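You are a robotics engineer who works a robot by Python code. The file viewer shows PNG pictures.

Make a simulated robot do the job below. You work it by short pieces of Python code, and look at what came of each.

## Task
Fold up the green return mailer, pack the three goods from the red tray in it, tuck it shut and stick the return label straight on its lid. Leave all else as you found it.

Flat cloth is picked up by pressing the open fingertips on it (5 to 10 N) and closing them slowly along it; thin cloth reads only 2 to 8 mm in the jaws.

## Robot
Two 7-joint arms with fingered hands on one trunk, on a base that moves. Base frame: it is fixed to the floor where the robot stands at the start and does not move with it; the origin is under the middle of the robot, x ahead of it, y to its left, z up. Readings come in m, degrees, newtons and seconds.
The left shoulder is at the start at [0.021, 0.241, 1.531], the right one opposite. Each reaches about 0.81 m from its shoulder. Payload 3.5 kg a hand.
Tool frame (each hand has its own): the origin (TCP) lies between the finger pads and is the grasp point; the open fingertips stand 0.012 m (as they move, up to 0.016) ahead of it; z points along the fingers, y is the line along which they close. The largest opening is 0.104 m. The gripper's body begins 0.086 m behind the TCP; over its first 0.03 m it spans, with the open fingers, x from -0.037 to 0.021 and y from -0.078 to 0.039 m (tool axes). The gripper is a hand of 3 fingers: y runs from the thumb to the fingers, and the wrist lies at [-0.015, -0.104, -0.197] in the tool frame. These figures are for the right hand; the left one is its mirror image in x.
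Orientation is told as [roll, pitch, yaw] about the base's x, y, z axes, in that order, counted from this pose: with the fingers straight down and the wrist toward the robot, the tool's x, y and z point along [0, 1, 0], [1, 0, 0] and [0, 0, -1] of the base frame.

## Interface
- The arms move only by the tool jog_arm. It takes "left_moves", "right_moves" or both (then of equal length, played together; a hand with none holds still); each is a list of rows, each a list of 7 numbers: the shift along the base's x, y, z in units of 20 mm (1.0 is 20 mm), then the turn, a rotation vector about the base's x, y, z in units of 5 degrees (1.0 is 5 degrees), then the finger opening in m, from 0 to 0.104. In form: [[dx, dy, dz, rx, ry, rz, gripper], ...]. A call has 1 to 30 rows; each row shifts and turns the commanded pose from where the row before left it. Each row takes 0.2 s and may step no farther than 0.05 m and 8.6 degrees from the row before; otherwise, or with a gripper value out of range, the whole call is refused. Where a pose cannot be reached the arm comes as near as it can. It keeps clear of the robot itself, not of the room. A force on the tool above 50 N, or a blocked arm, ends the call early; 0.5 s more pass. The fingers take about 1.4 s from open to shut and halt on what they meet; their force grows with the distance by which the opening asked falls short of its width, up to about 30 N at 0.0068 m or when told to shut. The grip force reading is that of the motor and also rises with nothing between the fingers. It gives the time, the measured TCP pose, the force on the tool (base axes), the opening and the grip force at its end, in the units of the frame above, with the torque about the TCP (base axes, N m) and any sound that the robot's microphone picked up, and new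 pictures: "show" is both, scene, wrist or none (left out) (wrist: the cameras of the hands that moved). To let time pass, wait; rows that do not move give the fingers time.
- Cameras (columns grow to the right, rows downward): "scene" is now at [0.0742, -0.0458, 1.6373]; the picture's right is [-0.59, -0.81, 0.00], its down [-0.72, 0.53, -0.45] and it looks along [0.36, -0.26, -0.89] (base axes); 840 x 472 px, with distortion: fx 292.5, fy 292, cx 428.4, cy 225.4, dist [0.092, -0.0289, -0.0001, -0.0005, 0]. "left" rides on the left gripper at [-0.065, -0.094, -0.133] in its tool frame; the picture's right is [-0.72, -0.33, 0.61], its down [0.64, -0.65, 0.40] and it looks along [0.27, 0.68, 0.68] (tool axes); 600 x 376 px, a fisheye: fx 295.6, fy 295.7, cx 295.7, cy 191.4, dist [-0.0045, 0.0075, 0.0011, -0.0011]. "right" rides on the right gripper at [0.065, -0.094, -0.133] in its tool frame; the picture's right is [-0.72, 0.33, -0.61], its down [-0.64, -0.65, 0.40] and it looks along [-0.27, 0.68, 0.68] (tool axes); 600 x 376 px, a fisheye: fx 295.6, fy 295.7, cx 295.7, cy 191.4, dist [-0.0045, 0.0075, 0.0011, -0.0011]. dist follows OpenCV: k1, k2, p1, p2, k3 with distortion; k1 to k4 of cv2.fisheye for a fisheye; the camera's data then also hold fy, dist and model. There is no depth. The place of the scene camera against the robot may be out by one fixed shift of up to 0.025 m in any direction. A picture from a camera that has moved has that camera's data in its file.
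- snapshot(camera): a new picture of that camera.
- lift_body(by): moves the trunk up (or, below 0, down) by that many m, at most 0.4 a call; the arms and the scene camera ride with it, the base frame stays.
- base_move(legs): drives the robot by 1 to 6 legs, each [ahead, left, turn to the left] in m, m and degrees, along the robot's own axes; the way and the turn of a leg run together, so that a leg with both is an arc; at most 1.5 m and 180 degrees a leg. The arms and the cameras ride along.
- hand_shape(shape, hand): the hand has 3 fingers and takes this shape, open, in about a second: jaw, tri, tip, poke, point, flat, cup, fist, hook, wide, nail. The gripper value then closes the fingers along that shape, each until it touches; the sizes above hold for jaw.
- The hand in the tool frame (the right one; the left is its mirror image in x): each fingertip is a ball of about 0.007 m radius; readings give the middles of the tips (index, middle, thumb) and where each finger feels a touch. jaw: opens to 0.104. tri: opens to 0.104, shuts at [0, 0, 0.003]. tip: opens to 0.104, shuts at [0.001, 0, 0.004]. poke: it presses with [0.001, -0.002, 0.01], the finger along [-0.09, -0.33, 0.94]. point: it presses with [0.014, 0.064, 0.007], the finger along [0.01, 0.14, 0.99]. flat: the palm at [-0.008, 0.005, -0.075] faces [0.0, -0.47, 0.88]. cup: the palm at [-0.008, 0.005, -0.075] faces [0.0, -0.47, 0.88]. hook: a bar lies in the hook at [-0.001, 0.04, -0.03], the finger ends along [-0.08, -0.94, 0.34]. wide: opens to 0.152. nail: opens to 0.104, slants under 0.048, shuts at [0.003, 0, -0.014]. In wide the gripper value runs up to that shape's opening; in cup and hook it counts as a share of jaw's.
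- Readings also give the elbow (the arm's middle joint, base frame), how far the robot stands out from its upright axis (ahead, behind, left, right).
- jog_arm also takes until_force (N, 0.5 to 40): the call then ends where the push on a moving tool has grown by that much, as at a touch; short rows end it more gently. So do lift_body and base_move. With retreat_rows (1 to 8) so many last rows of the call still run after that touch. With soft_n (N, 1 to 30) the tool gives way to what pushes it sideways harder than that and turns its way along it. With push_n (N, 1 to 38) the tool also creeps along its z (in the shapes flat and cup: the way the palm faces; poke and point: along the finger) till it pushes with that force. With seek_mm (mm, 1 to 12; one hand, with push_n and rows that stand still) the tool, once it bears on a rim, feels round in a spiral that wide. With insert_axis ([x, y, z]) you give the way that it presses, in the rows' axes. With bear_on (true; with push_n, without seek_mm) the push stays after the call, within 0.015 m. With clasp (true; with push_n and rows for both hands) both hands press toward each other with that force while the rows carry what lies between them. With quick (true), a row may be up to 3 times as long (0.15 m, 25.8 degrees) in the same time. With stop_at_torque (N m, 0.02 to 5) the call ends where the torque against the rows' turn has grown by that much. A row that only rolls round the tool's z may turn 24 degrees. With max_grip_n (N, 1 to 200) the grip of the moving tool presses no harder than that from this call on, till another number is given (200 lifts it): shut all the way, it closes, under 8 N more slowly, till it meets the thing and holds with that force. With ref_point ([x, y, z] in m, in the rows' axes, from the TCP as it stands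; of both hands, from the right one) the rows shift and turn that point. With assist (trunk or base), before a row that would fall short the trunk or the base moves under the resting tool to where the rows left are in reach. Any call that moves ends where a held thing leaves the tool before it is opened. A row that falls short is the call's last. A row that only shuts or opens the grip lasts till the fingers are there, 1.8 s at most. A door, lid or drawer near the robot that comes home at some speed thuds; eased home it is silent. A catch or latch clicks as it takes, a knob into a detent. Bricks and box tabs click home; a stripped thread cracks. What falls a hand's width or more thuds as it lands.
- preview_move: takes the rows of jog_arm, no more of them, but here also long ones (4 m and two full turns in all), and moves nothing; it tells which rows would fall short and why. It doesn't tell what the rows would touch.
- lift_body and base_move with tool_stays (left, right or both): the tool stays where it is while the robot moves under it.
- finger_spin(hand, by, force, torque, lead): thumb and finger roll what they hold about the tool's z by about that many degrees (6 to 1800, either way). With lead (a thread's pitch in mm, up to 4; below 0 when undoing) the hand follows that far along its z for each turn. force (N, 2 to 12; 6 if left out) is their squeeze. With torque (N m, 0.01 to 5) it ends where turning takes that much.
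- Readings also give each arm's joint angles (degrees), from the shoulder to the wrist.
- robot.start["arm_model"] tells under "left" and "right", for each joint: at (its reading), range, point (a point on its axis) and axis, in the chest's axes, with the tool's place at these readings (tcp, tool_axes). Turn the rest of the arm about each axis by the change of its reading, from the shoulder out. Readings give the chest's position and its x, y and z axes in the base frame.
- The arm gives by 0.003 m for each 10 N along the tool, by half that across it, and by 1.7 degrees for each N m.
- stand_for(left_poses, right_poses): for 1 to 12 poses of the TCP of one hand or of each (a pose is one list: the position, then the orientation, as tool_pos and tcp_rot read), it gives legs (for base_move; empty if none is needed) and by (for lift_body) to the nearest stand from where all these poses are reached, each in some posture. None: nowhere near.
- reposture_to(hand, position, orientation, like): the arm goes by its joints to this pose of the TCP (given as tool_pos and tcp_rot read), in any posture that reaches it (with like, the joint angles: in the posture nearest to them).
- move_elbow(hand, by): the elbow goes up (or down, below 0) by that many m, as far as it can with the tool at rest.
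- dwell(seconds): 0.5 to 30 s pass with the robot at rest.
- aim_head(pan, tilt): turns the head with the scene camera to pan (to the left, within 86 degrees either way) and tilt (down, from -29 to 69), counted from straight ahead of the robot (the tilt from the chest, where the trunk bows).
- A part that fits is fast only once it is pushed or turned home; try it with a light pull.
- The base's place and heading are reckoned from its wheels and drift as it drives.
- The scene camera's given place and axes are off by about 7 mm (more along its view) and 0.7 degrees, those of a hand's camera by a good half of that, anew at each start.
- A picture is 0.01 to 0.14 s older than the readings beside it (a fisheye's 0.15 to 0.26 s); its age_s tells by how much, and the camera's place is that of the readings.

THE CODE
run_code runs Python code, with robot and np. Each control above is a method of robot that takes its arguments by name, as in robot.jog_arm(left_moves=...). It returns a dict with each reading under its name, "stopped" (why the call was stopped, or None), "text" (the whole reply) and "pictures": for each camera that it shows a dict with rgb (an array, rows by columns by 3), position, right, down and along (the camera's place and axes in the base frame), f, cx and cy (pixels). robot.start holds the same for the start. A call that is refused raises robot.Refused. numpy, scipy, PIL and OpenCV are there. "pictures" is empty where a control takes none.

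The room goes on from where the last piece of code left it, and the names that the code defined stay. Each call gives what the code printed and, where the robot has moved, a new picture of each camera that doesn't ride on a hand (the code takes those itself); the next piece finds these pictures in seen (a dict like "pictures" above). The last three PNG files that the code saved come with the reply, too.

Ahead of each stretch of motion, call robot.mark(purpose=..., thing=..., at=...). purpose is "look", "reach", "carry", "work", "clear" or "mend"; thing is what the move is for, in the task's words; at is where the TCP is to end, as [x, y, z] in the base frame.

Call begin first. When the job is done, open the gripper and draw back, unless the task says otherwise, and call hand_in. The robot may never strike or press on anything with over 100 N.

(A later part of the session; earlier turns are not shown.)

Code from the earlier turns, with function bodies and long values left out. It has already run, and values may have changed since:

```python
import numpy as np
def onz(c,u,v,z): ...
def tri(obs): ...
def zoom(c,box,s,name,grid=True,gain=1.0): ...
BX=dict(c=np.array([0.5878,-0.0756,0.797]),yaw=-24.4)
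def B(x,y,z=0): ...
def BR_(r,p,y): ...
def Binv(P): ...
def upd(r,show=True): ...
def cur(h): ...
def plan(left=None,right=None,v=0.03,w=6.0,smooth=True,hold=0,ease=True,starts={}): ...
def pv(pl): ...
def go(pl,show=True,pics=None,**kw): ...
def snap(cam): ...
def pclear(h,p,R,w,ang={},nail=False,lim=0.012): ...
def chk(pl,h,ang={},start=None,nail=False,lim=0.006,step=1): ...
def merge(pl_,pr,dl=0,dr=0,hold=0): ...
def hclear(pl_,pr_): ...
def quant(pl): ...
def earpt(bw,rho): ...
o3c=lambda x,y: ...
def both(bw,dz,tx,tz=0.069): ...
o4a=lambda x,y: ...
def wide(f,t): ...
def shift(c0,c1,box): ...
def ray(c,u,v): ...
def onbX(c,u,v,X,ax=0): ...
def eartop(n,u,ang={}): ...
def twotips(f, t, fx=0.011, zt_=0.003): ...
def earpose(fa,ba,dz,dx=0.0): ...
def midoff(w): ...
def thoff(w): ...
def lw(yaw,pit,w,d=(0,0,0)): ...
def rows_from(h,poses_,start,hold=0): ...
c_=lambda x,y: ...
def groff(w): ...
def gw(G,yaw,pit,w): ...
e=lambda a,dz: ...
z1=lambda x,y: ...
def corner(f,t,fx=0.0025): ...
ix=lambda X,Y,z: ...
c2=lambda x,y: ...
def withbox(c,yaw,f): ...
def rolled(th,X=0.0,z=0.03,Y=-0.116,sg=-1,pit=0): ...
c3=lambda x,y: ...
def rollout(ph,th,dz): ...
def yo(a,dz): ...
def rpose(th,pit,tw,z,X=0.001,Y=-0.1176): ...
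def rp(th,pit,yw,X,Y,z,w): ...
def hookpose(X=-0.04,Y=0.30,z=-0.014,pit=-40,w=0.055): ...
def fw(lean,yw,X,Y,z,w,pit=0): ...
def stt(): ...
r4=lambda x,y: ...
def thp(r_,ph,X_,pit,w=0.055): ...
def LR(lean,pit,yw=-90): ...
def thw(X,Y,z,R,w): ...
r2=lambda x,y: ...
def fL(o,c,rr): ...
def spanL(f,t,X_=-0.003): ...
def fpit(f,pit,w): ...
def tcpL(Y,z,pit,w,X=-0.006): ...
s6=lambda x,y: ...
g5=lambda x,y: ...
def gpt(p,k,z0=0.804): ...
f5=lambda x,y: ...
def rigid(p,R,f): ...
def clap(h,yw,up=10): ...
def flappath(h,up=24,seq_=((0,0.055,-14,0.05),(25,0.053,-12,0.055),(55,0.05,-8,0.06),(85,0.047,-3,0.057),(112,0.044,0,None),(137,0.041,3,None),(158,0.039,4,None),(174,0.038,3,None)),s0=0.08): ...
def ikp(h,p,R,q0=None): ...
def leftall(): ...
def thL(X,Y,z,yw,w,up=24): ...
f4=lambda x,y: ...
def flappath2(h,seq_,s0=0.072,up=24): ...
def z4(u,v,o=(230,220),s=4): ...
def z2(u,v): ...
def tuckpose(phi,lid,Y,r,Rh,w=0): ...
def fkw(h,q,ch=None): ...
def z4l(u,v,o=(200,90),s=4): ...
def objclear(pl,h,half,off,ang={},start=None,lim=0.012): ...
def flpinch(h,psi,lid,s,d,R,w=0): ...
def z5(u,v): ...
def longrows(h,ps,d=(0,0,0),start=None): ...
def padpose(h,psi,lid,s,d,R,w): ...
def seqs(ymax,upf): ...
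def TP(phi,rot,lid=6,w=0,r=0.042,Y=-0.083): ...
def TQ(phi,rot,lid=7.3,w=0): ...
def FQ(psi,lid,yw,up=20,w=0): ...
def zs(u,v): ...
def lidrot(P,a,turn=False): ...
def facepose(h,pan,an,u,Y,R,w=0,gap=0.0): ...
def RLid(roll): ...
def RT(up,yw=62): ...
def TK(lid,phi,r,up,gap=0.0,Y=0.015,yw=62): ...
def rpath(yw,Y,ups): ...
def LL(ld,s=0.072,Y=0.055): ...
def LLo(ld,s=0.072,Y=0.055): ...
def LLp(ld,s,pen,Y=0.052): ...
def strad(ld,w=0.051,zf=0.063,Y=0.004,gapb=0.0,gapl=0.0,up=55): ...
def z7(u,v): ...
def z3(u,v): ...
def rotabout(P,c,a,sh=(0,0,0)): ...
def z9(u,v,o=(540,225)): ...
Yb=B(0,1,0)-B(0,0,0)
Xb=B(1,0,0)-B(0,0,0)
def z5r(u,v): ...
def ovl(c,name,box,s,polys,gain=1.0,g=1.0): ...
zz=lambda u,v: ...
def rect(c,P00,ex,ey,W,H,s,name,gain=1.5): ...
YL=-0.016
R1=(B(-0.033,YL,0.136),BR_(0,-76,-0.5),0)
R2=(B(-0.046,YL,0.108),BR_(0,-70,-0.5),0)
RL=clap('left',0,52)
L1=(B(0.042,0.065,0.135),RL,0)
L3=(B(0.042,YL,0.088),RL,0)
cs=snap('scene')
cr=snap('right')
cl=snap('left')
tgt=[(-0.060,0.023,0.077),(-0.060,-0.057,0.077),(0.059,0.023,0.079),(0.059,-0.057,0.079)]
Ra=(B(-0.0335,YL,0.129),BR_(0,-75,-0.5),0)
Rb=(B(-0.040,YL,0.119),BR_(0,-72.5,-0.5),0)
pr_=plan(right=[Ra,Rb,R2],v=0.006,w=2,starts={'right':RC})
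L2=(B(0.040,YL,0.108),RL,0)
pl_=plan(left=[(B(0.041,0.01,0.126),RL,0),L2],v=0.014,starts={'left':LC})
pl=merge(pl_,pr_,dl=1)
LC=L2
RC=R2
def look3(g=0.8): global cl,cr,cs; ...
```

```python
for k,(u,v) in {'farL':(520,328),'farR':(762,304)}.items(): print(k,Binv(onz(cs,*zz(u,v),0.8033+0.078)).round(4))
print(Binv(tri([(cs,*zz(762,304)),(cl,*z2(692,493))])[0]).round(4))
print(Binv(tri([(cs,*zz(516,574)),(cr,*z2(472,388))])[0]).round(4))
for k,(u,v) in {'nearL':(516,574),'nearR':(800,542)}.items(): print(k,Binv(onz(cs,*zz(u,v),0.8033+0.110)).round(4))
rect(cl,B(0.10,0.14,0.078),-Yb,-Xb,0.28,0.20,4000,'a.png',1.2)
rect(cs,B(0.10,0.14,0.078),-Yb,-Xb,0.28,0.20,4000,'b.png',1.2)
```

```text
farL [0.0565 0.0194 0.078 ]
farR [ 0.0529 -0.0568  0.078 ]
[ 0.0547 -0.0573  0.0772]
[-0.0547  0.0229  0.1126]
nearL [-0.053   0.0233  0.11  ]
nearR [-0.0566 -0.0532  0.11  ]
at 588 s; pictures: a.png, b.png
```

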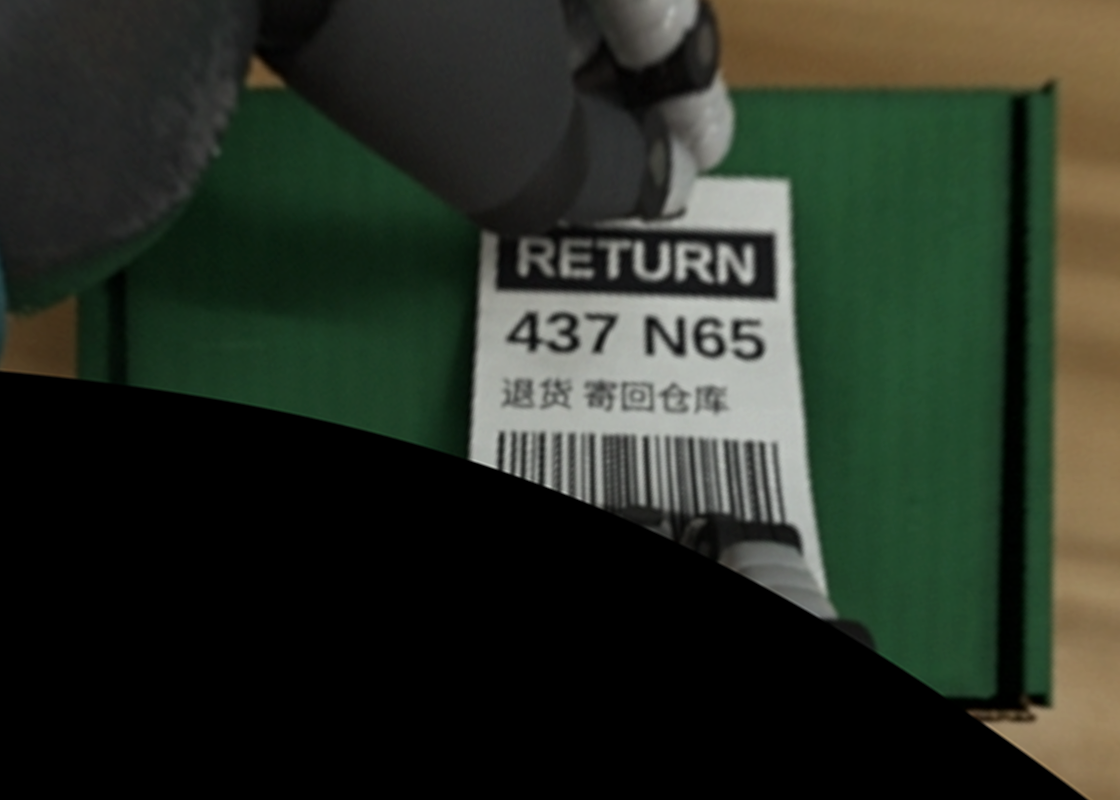

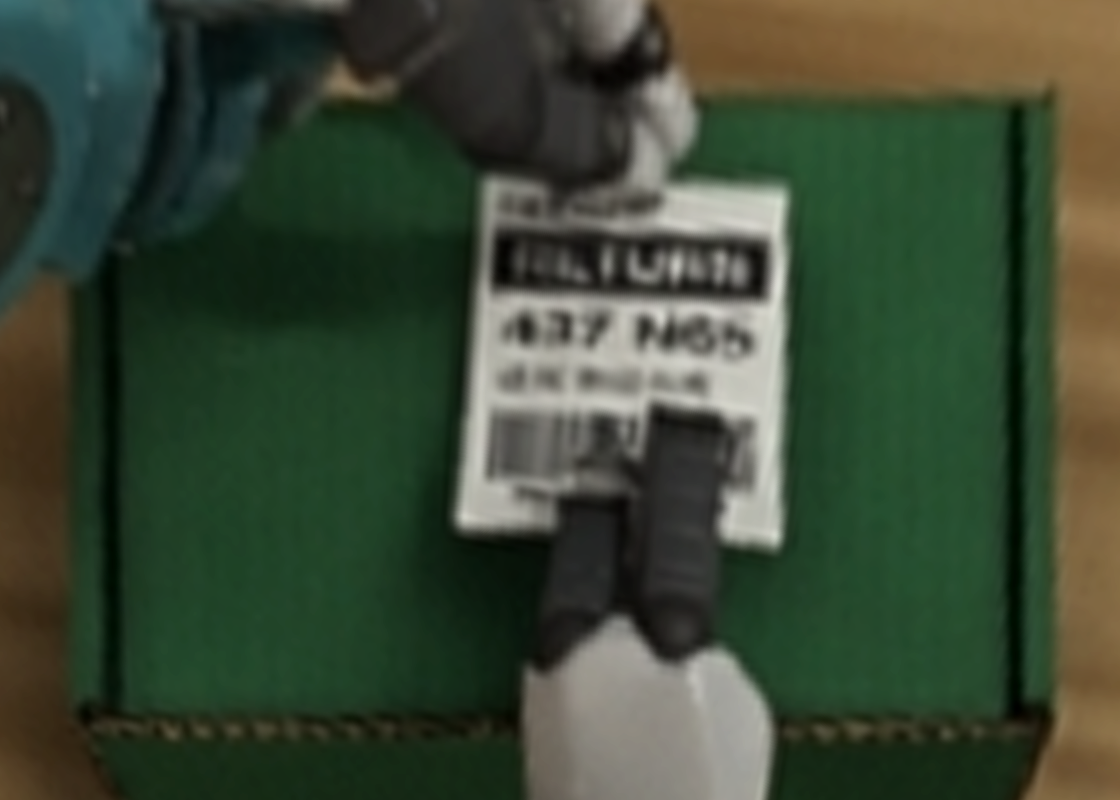

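```python
R3=(B(-0.0445,YL-0.002,0.106),BR_(0,-70,1.7),0)
L3=(B(0.037,YL,0.097),RL,0)
pl=plan(left=[L3],right=[R3],v=0.004,w=0.8,starts={'left':LC,'right':RC}); print(len(pl['left_moves']))
go(pl); LC=L3; RC=R3
cs=snap('scene'); cl=snap('left')
rect(cl,B(0.10,0.14,0.078),-Yb,-Xb,0.28,0.20,4000,'a.png',1.2)
rect(cs,B(0.10,0.14,0.078),-Yb,-Xb,0.28,0.20,4000,'b.png',1.2)
```

```text
4
stopped: None | t 589.2
left pos [0.6154, -0.0015, 0.9004] box [ 0.0356 -0.0173  0.0971] rot [-38.1, 0.2, 6.5] F [0.0, -0.3, 0.0] T [0.0, 0.01, -0.02] w 0.0 gf 12.0 q [31.5, 17.2, -43.5, 83.0, 24.8, -42.5, 60.3]
right pos [0.5347, -0.0127, 0.9098] box [-0.0458 -0.0192  0.1065] rot [0.3, -70.1, 7.6] F [-0.5, 0.2, 0.2] T [0.0, 0.0, 0.01] w 0.0 gf 14.2 q [20.7, 6.1, -74.9, 65.6, -100.4, -69.8, 124.9]
  > right_touch: [[0.0041, -0.0003, 0.0042], [-0.012, 0.0, 0.0025], [-0.0002, -0.0007, 0.0023]]
  > left joints allow a turn about the tool's z of: [30.0, -110.0]
  > right joints allow a turn about the tool's z of: [30.0, -310.0]
at 589 s; pictures: scene, a.png, b.png
```

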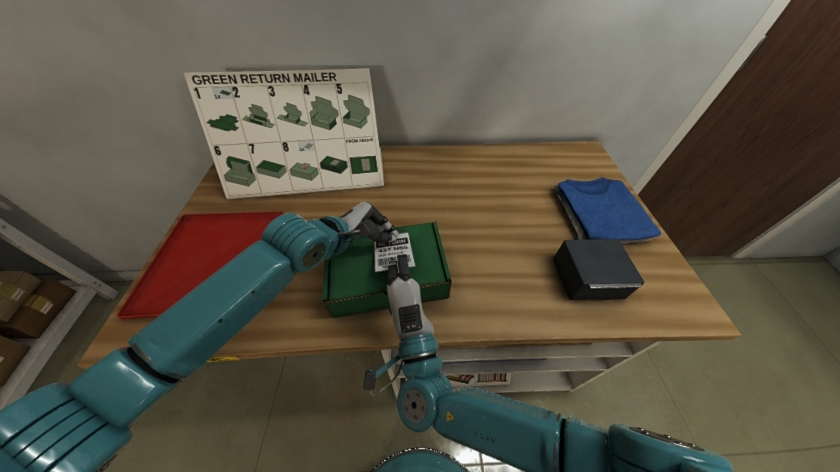

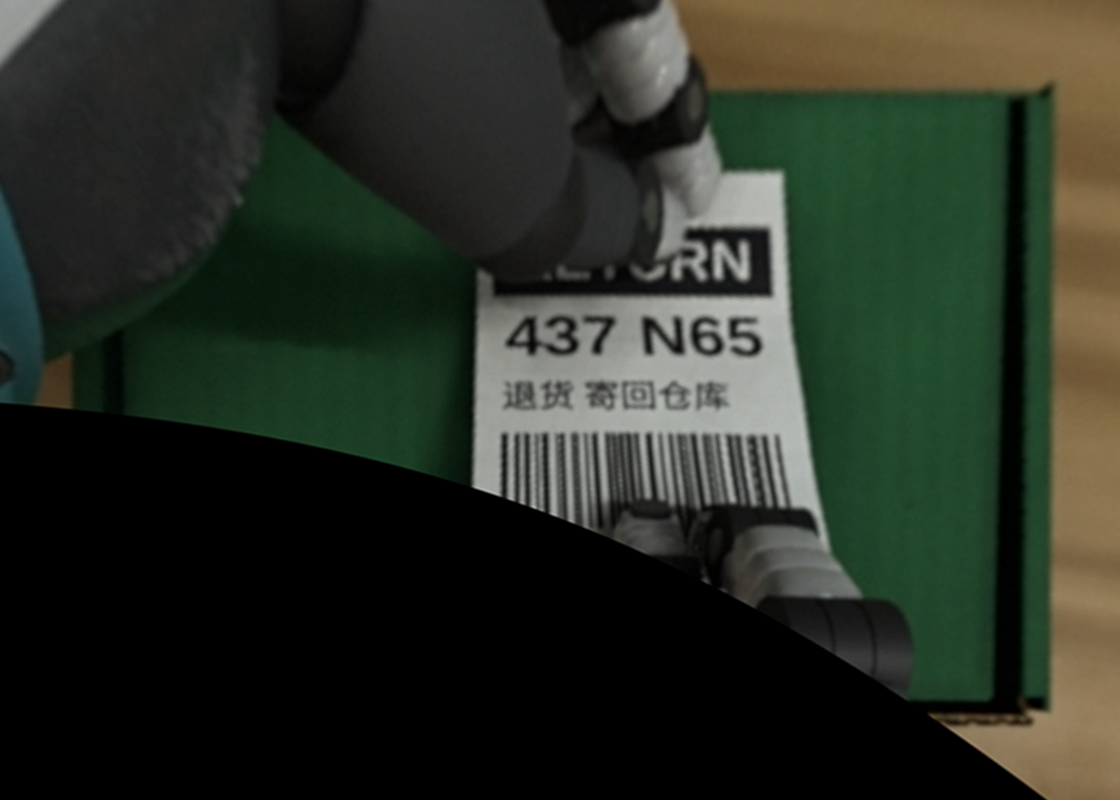

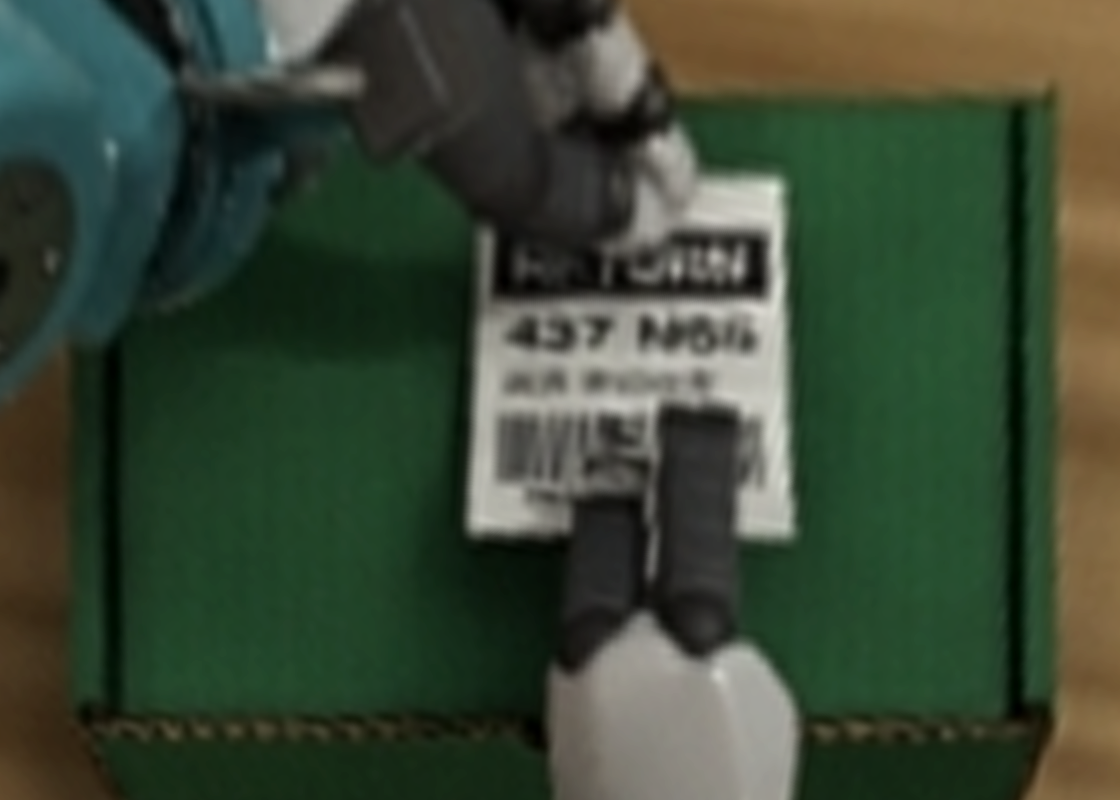

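```python
robot.mark(purpose='work',thing='return label',at=B(0.037,YL,0.087).tolist())
r=robot.jog_arm(left_moves=[[0,0,-0.1,0,0,0,0]]*9,until_force=5); upd(r,True)
look3()
```

```text
stopped: stopped in row 5 (left hand): the force on the tool changed by as much as was asked; the commanded pose now lies on the row's line, as far along as the tool got | t 590.8
left pos [0.6157, -0.0014, 0.8965] box [ 0.0359 -0.0172  0.0932] rot [-38.1, 0.2, 6.5] F [0.8, -0.9, 2.1] T [-0.01, 0.02, -0.03] w 0.0 gf 12.6 q [31.5, 16.9, -43.5, 82.0, 24.9, -41.8, 59.9]
right pos [0.5347, -0.0125, 0.9098] box [-0.0458 -0.019   0.1065] rot [0.4, -70.0, 7.6] F [0.2, 0.2, -0.8] T [-0.02, -0.03, 0.0] w 0.0 gf 14.1 q [20.7, 6.0, -74.9, 65.5, -100.4, -69.9, 124.9]
  > right_touch: [[0.0045, 0.0005, 0.0043], [-0.0113, -0.001, 0.0023], [0.0001, 0.0, 0.0034]]
  > left joints allow a turn about the tool's z of: [20.0, -110.0]
  > stopped in row 5 (left hand): the force on the tool changed by as much as was asked; the commanded pose now lies on the row's line, as far along as the tool got
at 591 s; pictures: scene, a.png, b.png, c.png
```

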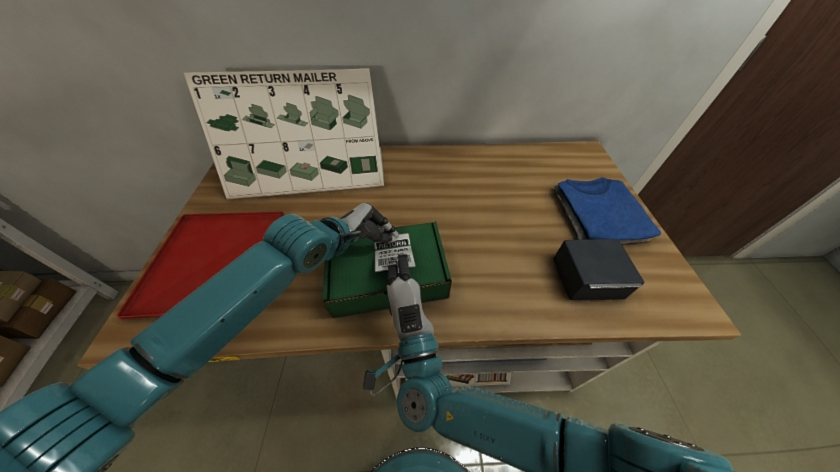

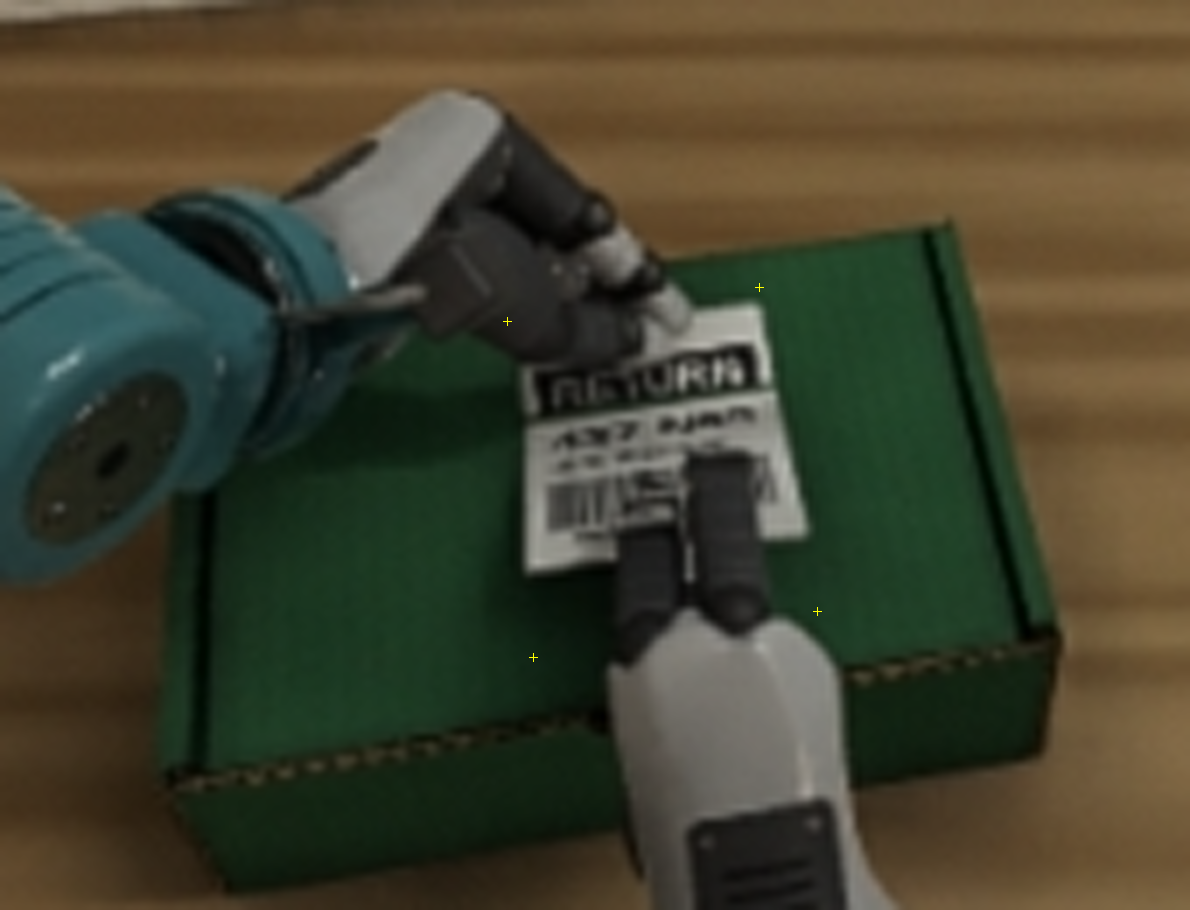

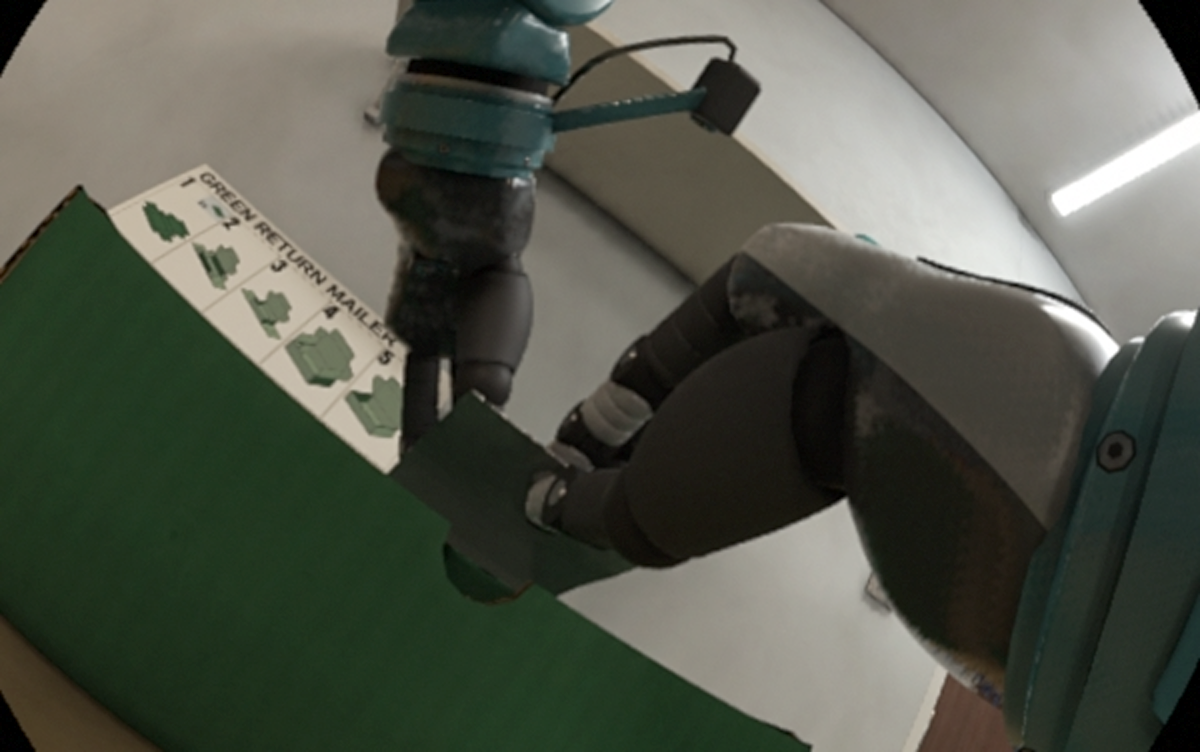

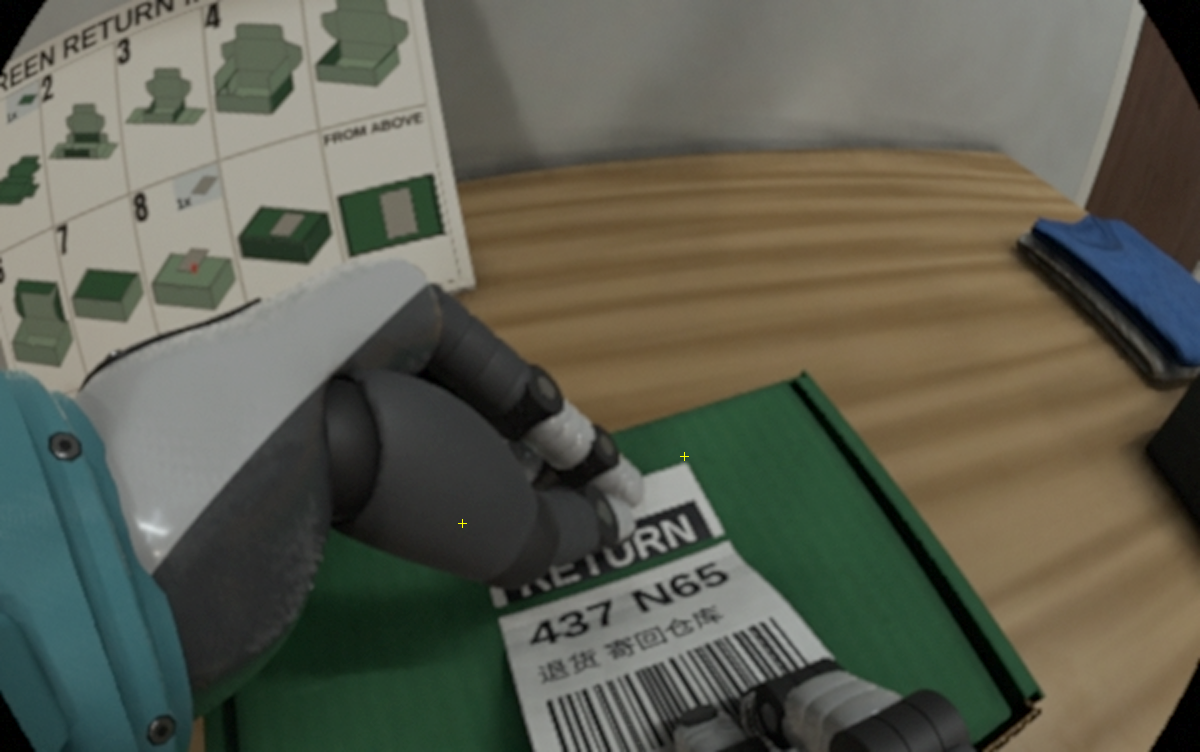

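```python
R4=(B(-0.07,YL-0.002,0.108),BR_(0,-70,1.7),0.014)
R5=(B(-0.115,YL-0.012,0.125),BR_(0,-66,1.7),0.014)
robot.mark(purpose='clear',thing='return label',at=R5[0].tolist())
pr_=plan(right=[R4,R5],v=[0.01,0.018],starts={'right':(RC[0],RC[1],0.014)})
rows=[[0]*6+[0.014]]+pr_['right_moves']
pl={'right_moves':rows,'left_moves':[[0,0,-0.04,0,0,0,0]]+[[0]*7]*(len(rows)-1)}
chk({'right_moves':rows},'right',start=RC)
go(pl); RC=R5
look3()
```

```text
0 [-0.044 -0.018  0.106] 0.014 {'front': (0.0041, 34), 'lid': (0.0043, 35)}
   1 [-0.048 -0.018  0.106] 0.014 {'front': (0.0037, 35), 'lid': (0.0055, 37)}
   2 [-0.056 -0.018  0.107] 0.014 {'front': (0.005, 35)}
stopped: None | t 593.6
left pos [0.6159, 0.0, 0.8952] box [ 0.0363 -0.0159  0.0919] rot [-38.1, 0.2, 6.5] F [0.0, 0.5, 2.6] T [0.01, 0.02, 0.02] w 0.0 gf 12.5 q [31.3, 17.0, -43.5, 82.1, 24.9, -41.7, 59.8]
right pos [0.4661, -0.0312, 0.9289] box [-0.1161 -0.0297  0.1256] rot [-0.3, -65.9, 8.4] F [0.4, -0.4, -0.2] T [0.01, 0.01, 0.02] w 0.0145 gf 0.1 q [11.7, 15.4, -75.1, 87.9, -97.9, -69.3, 111.1]
  > left joints allow a turn about the tool's z of: [20.0, -110.0]
  > right joints allow a turn about the tool's z of: [50.0, -270.0]
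at 594 s; pictures: scene, a.png, b.png, c.png
```

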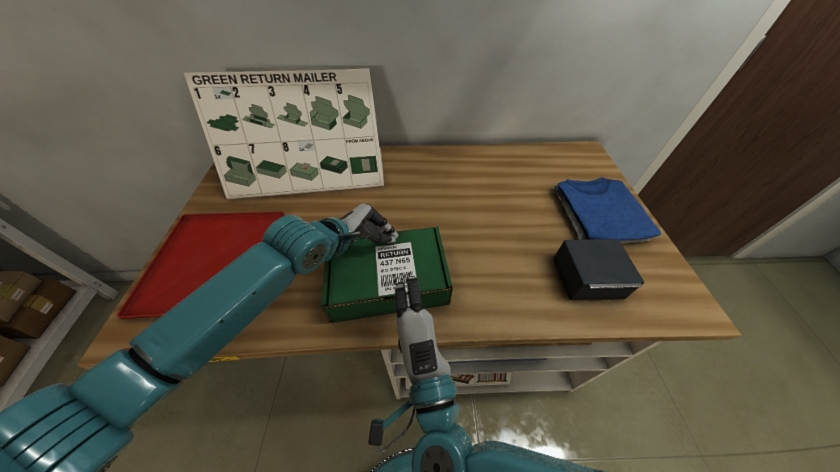

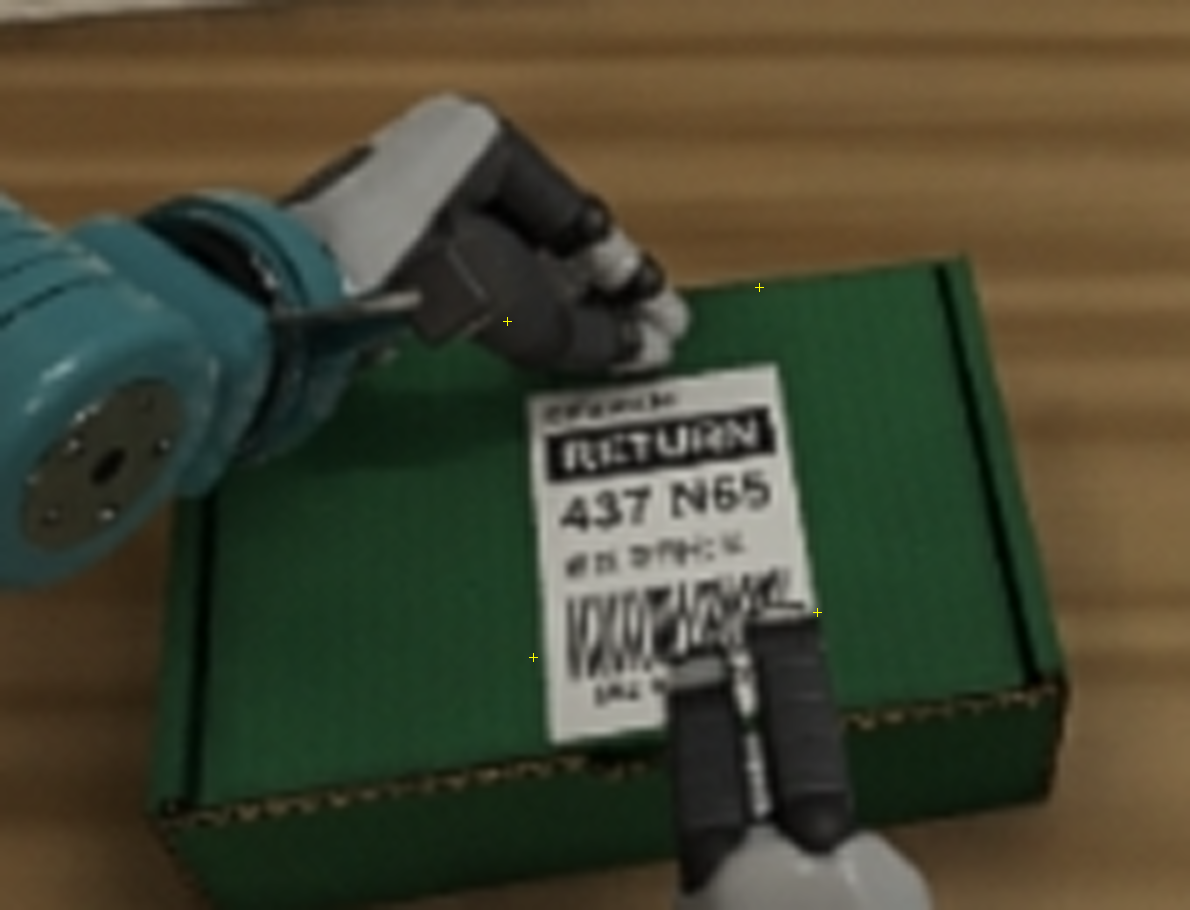

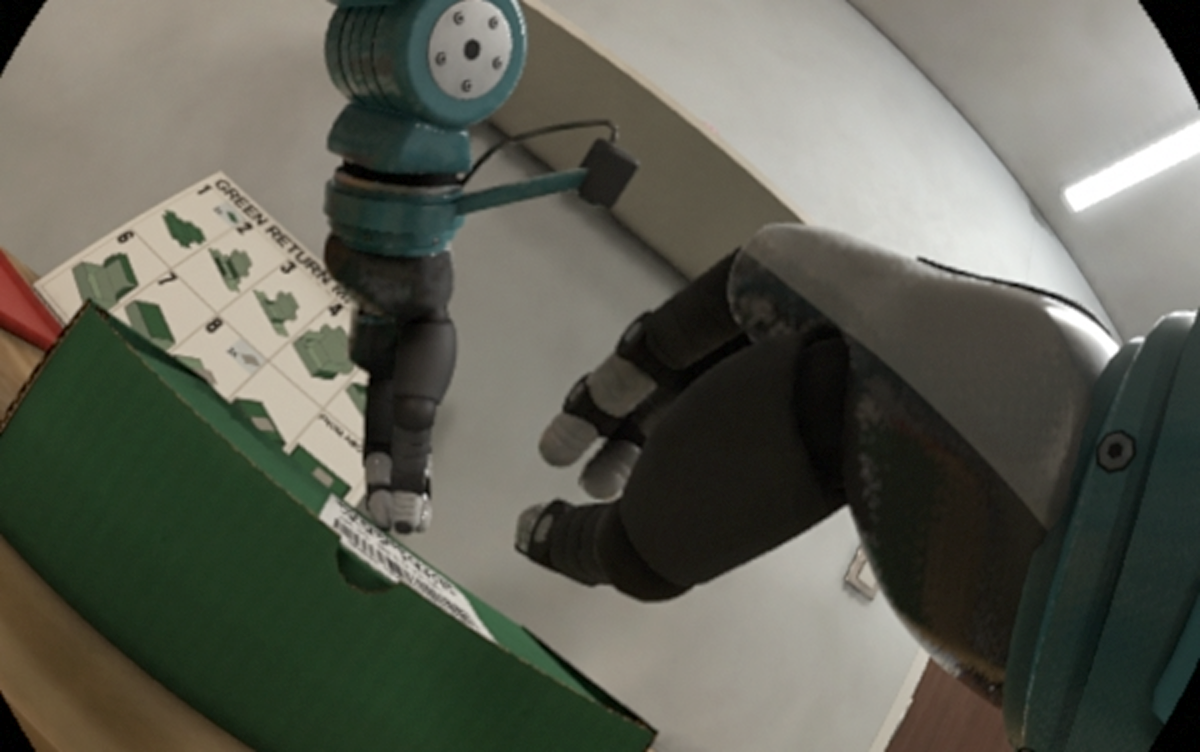

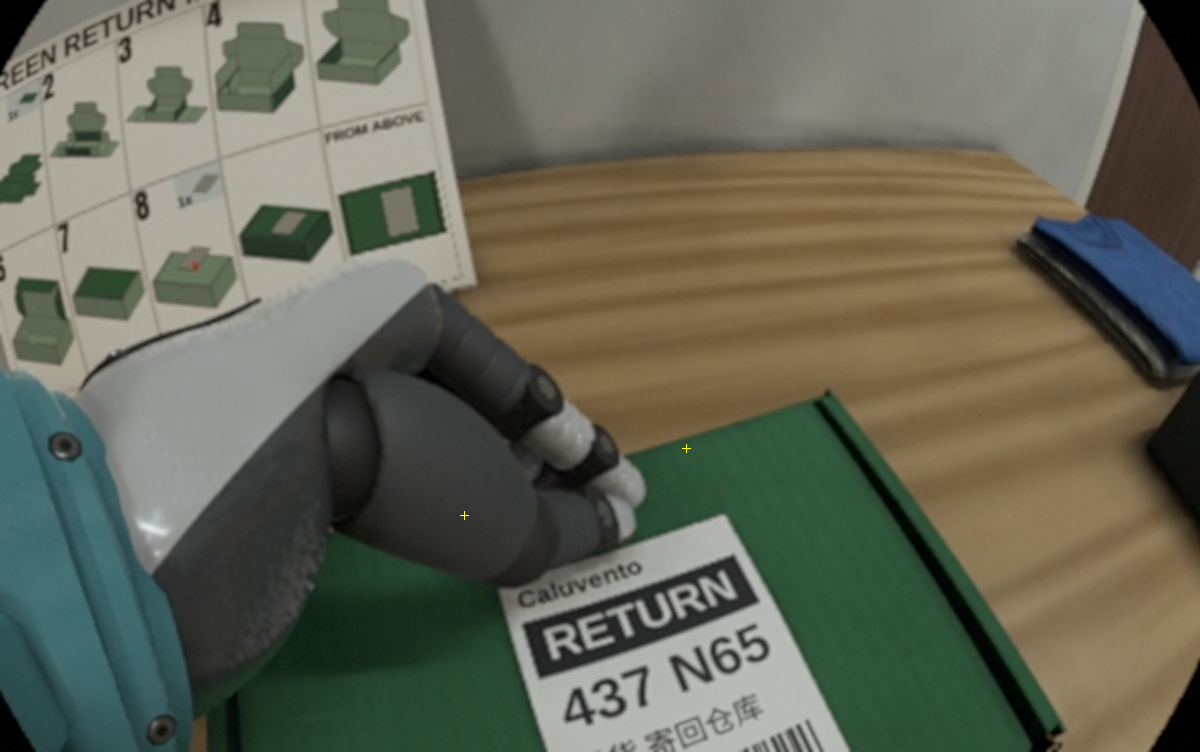

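```python
rect(cl,B(0.09,0.14,0.078),-Yb,-Xb,0.28,0.21,4000,'a.png',1.2)
rect(cs,B(0.09,0.14,0.076),-Yb,-Xb,0.28,0.21,4000,'b.png',1.2)
zoom(cr,(130,220,290,350),7,'c.png',gain=1.8)
for k,(u,v) in {'farL':(528,396),'farR':(777,365),'nearL':(551,744),'lidFR':(942,265),'oFR':(965,255),'oNL':(150,812),'oNR':(1066,675),'lidNL':(192,808),'lidNR':(1028,682)}.items(): print(k,Binv(onz(cs,*zz(u,v),0.8033+0.077)).round(4))
print(Binv(tri([(cs,*zz(551,744)),(cr,*z2(320,517))])[0]).round(4))
print(Binv(tri([(cs,*zz(528,396)),(cl,*z2(497,590))])[0]).round(4))
print(Binv(tri([(cs,*zz(777,365)),(cl,*z2(725,514))])[0]).round(4))
```

```text
farL [0.0302 0.0187 0.077 ]
farR [ 0.0286 -0.0582  0.077 ]
nearL [-0.0872  0.02    0.077 ]
lidFR [ 0.0596 -0.117   0.077 ]
oFR [ 0.0625 -0.1253  0.077 ]
oNL [-0.087   0.1235  0.077 ]
oNR [-0.0919 -0.1221  0.077 ]
lidNL [-0.0879  0.113   0.077 ]
lidNR [-0.0921 -0.1112  0.077 ]
[-0.0861  0.0197  0.0748]
[0.0287 0.0188 0.0788]
[ 0.0309 -0.0586  0.0746]
at 594 s; pictures: a.png, b.png, c.png
```

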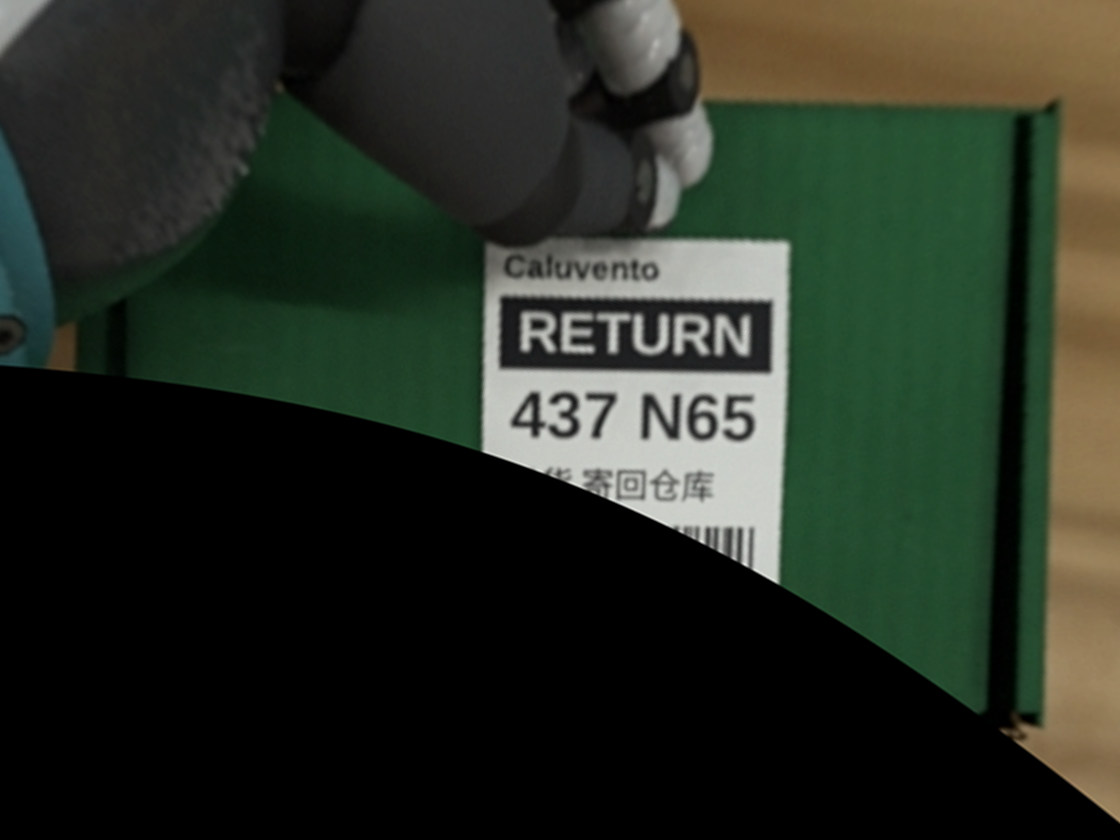

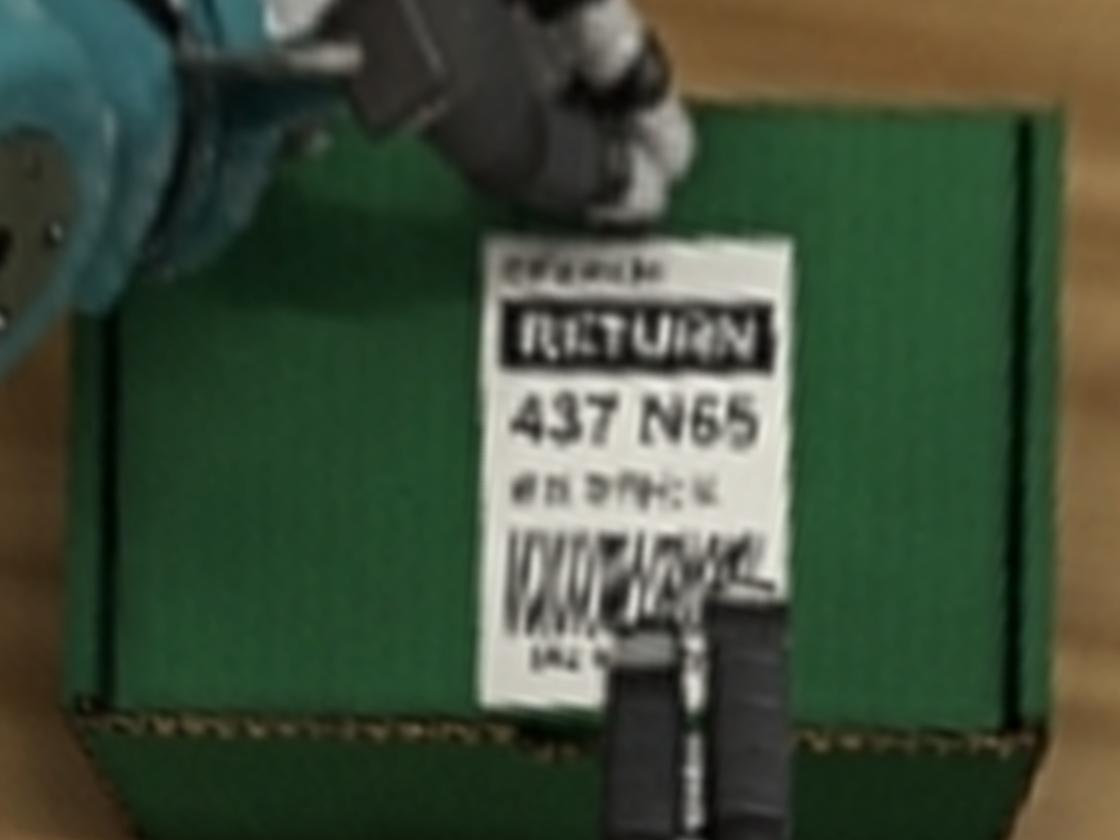

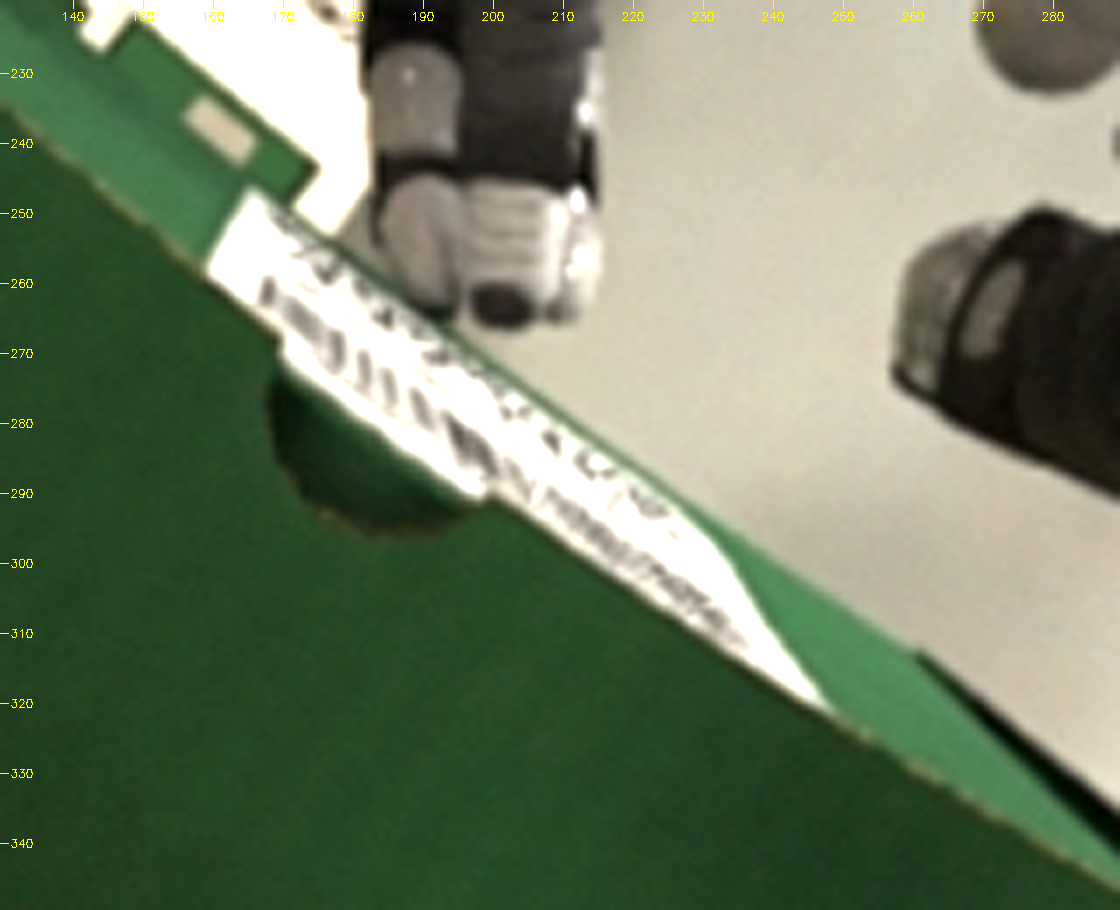

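```python
BX['c']=B(-0.0125,0.0005,0); BX['yaw']=BX['yaw']-1.15
Xb=B(1,0,0)-B(0,0,0); Yb=B(0,1,0)-B(0,0,0); print(BX)
for k,(u,v) in {'farL':(528,396),'farR':(777,365),'nearL':(551,744),'oFR':(965,255),'oNL':(150,812),'oNR':(1066,675)}.items(): print(k,Binv(onz(cs,*zz(u,v),0.8033+0.077)).round(4))
c0=cur('left'); print(Binv(c0[0]))
La=(B(0.044,-0.017,0.099),RL,0); Lb=(B(0.028,-0.023,0.100),RL,0); Lc=(B(0.021,-0.0255,0.0965),RL,0)
robot.mark(purpose='mend',thing='return label',at=B(0.034,-0.0255,0.093).tolist())
st=(c0[0]+np.array([0,0,-0.0006]),RL,0)
go(plan(left=[La,Lb,Lc],v=0.008,starts={'left':st}),show=False)
r=robot.jog_arm(left_moves=[[0,0,-0.035,0,0,0,0]]*9,until_force=1.5); upd(r,True)
cs=snap('scene'); cl=snap('left')
rect(cl,B(0.10,0.14,0.078),-Yb,-Xb,0.28,0.21,4000,'a.png',1.2)
rect(cs,B(0.10,0.14,0.076),-Yb,-Xb,0.28,0.21,4000,'b.png',1.2)
```

```text
{'c': array([0.5656, 0.0107, 0.8033]), 'yaw': np.float64(5.42480868071916)}
farL [0.0423 0.0191 0.077 ]
farR [ 0.0423 -0.0579  0.077 ]
nearL [-0.0751  0.018   0.077 ]
oFR [ 0.0775 -0.1242  0.077 ]
oNL [-0.077   0.1214  0.077 ]
oNR [-0.0769 -0.1242  0.077 ]
[ 0.0491 -0.0154  0.0919]
stopped: stopped in row 9 (left hand): the force on the tool changed by as much as was asked; the commanded pose now lies on the row's line, as far along as the tool got | t 597.7
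left pos [0.5892, -0.0126, 0.8961] box [ 0.0213 -0.0254  0.0928] rot [-38.1, 0.2, 6.5] F [-0.2, 0.7, 0.5] T [0.0, 0.01, 0.01] w 0.0 gf 12.2 q [26.8, 16.7, -42.9, 88.5, 19.5, -44.6, 63.0]
right pos [0.4659, -0.0312, 0.9289] box [-0.1032 -0.0322  0.1256] rot [-0.2, -66.0, 8.3] F [-0.7, 0.5, 0.4] T [0.01, 0.0, 0.01] w 0.0145 gf 0.1 q [11.7, 15.4, -75.2, 87.9, -98.0, -69.4, 111.2]
  > left joints allow a turn about the tool's z of: [30.0, -120.0]
  > stopped in row 9 (left hand): the force on the tool changed by as much as was asked; the commanded pose now lies on the row's line, as far along as the tool got
at 598 s; pictures: scene, a.png, b.png
```

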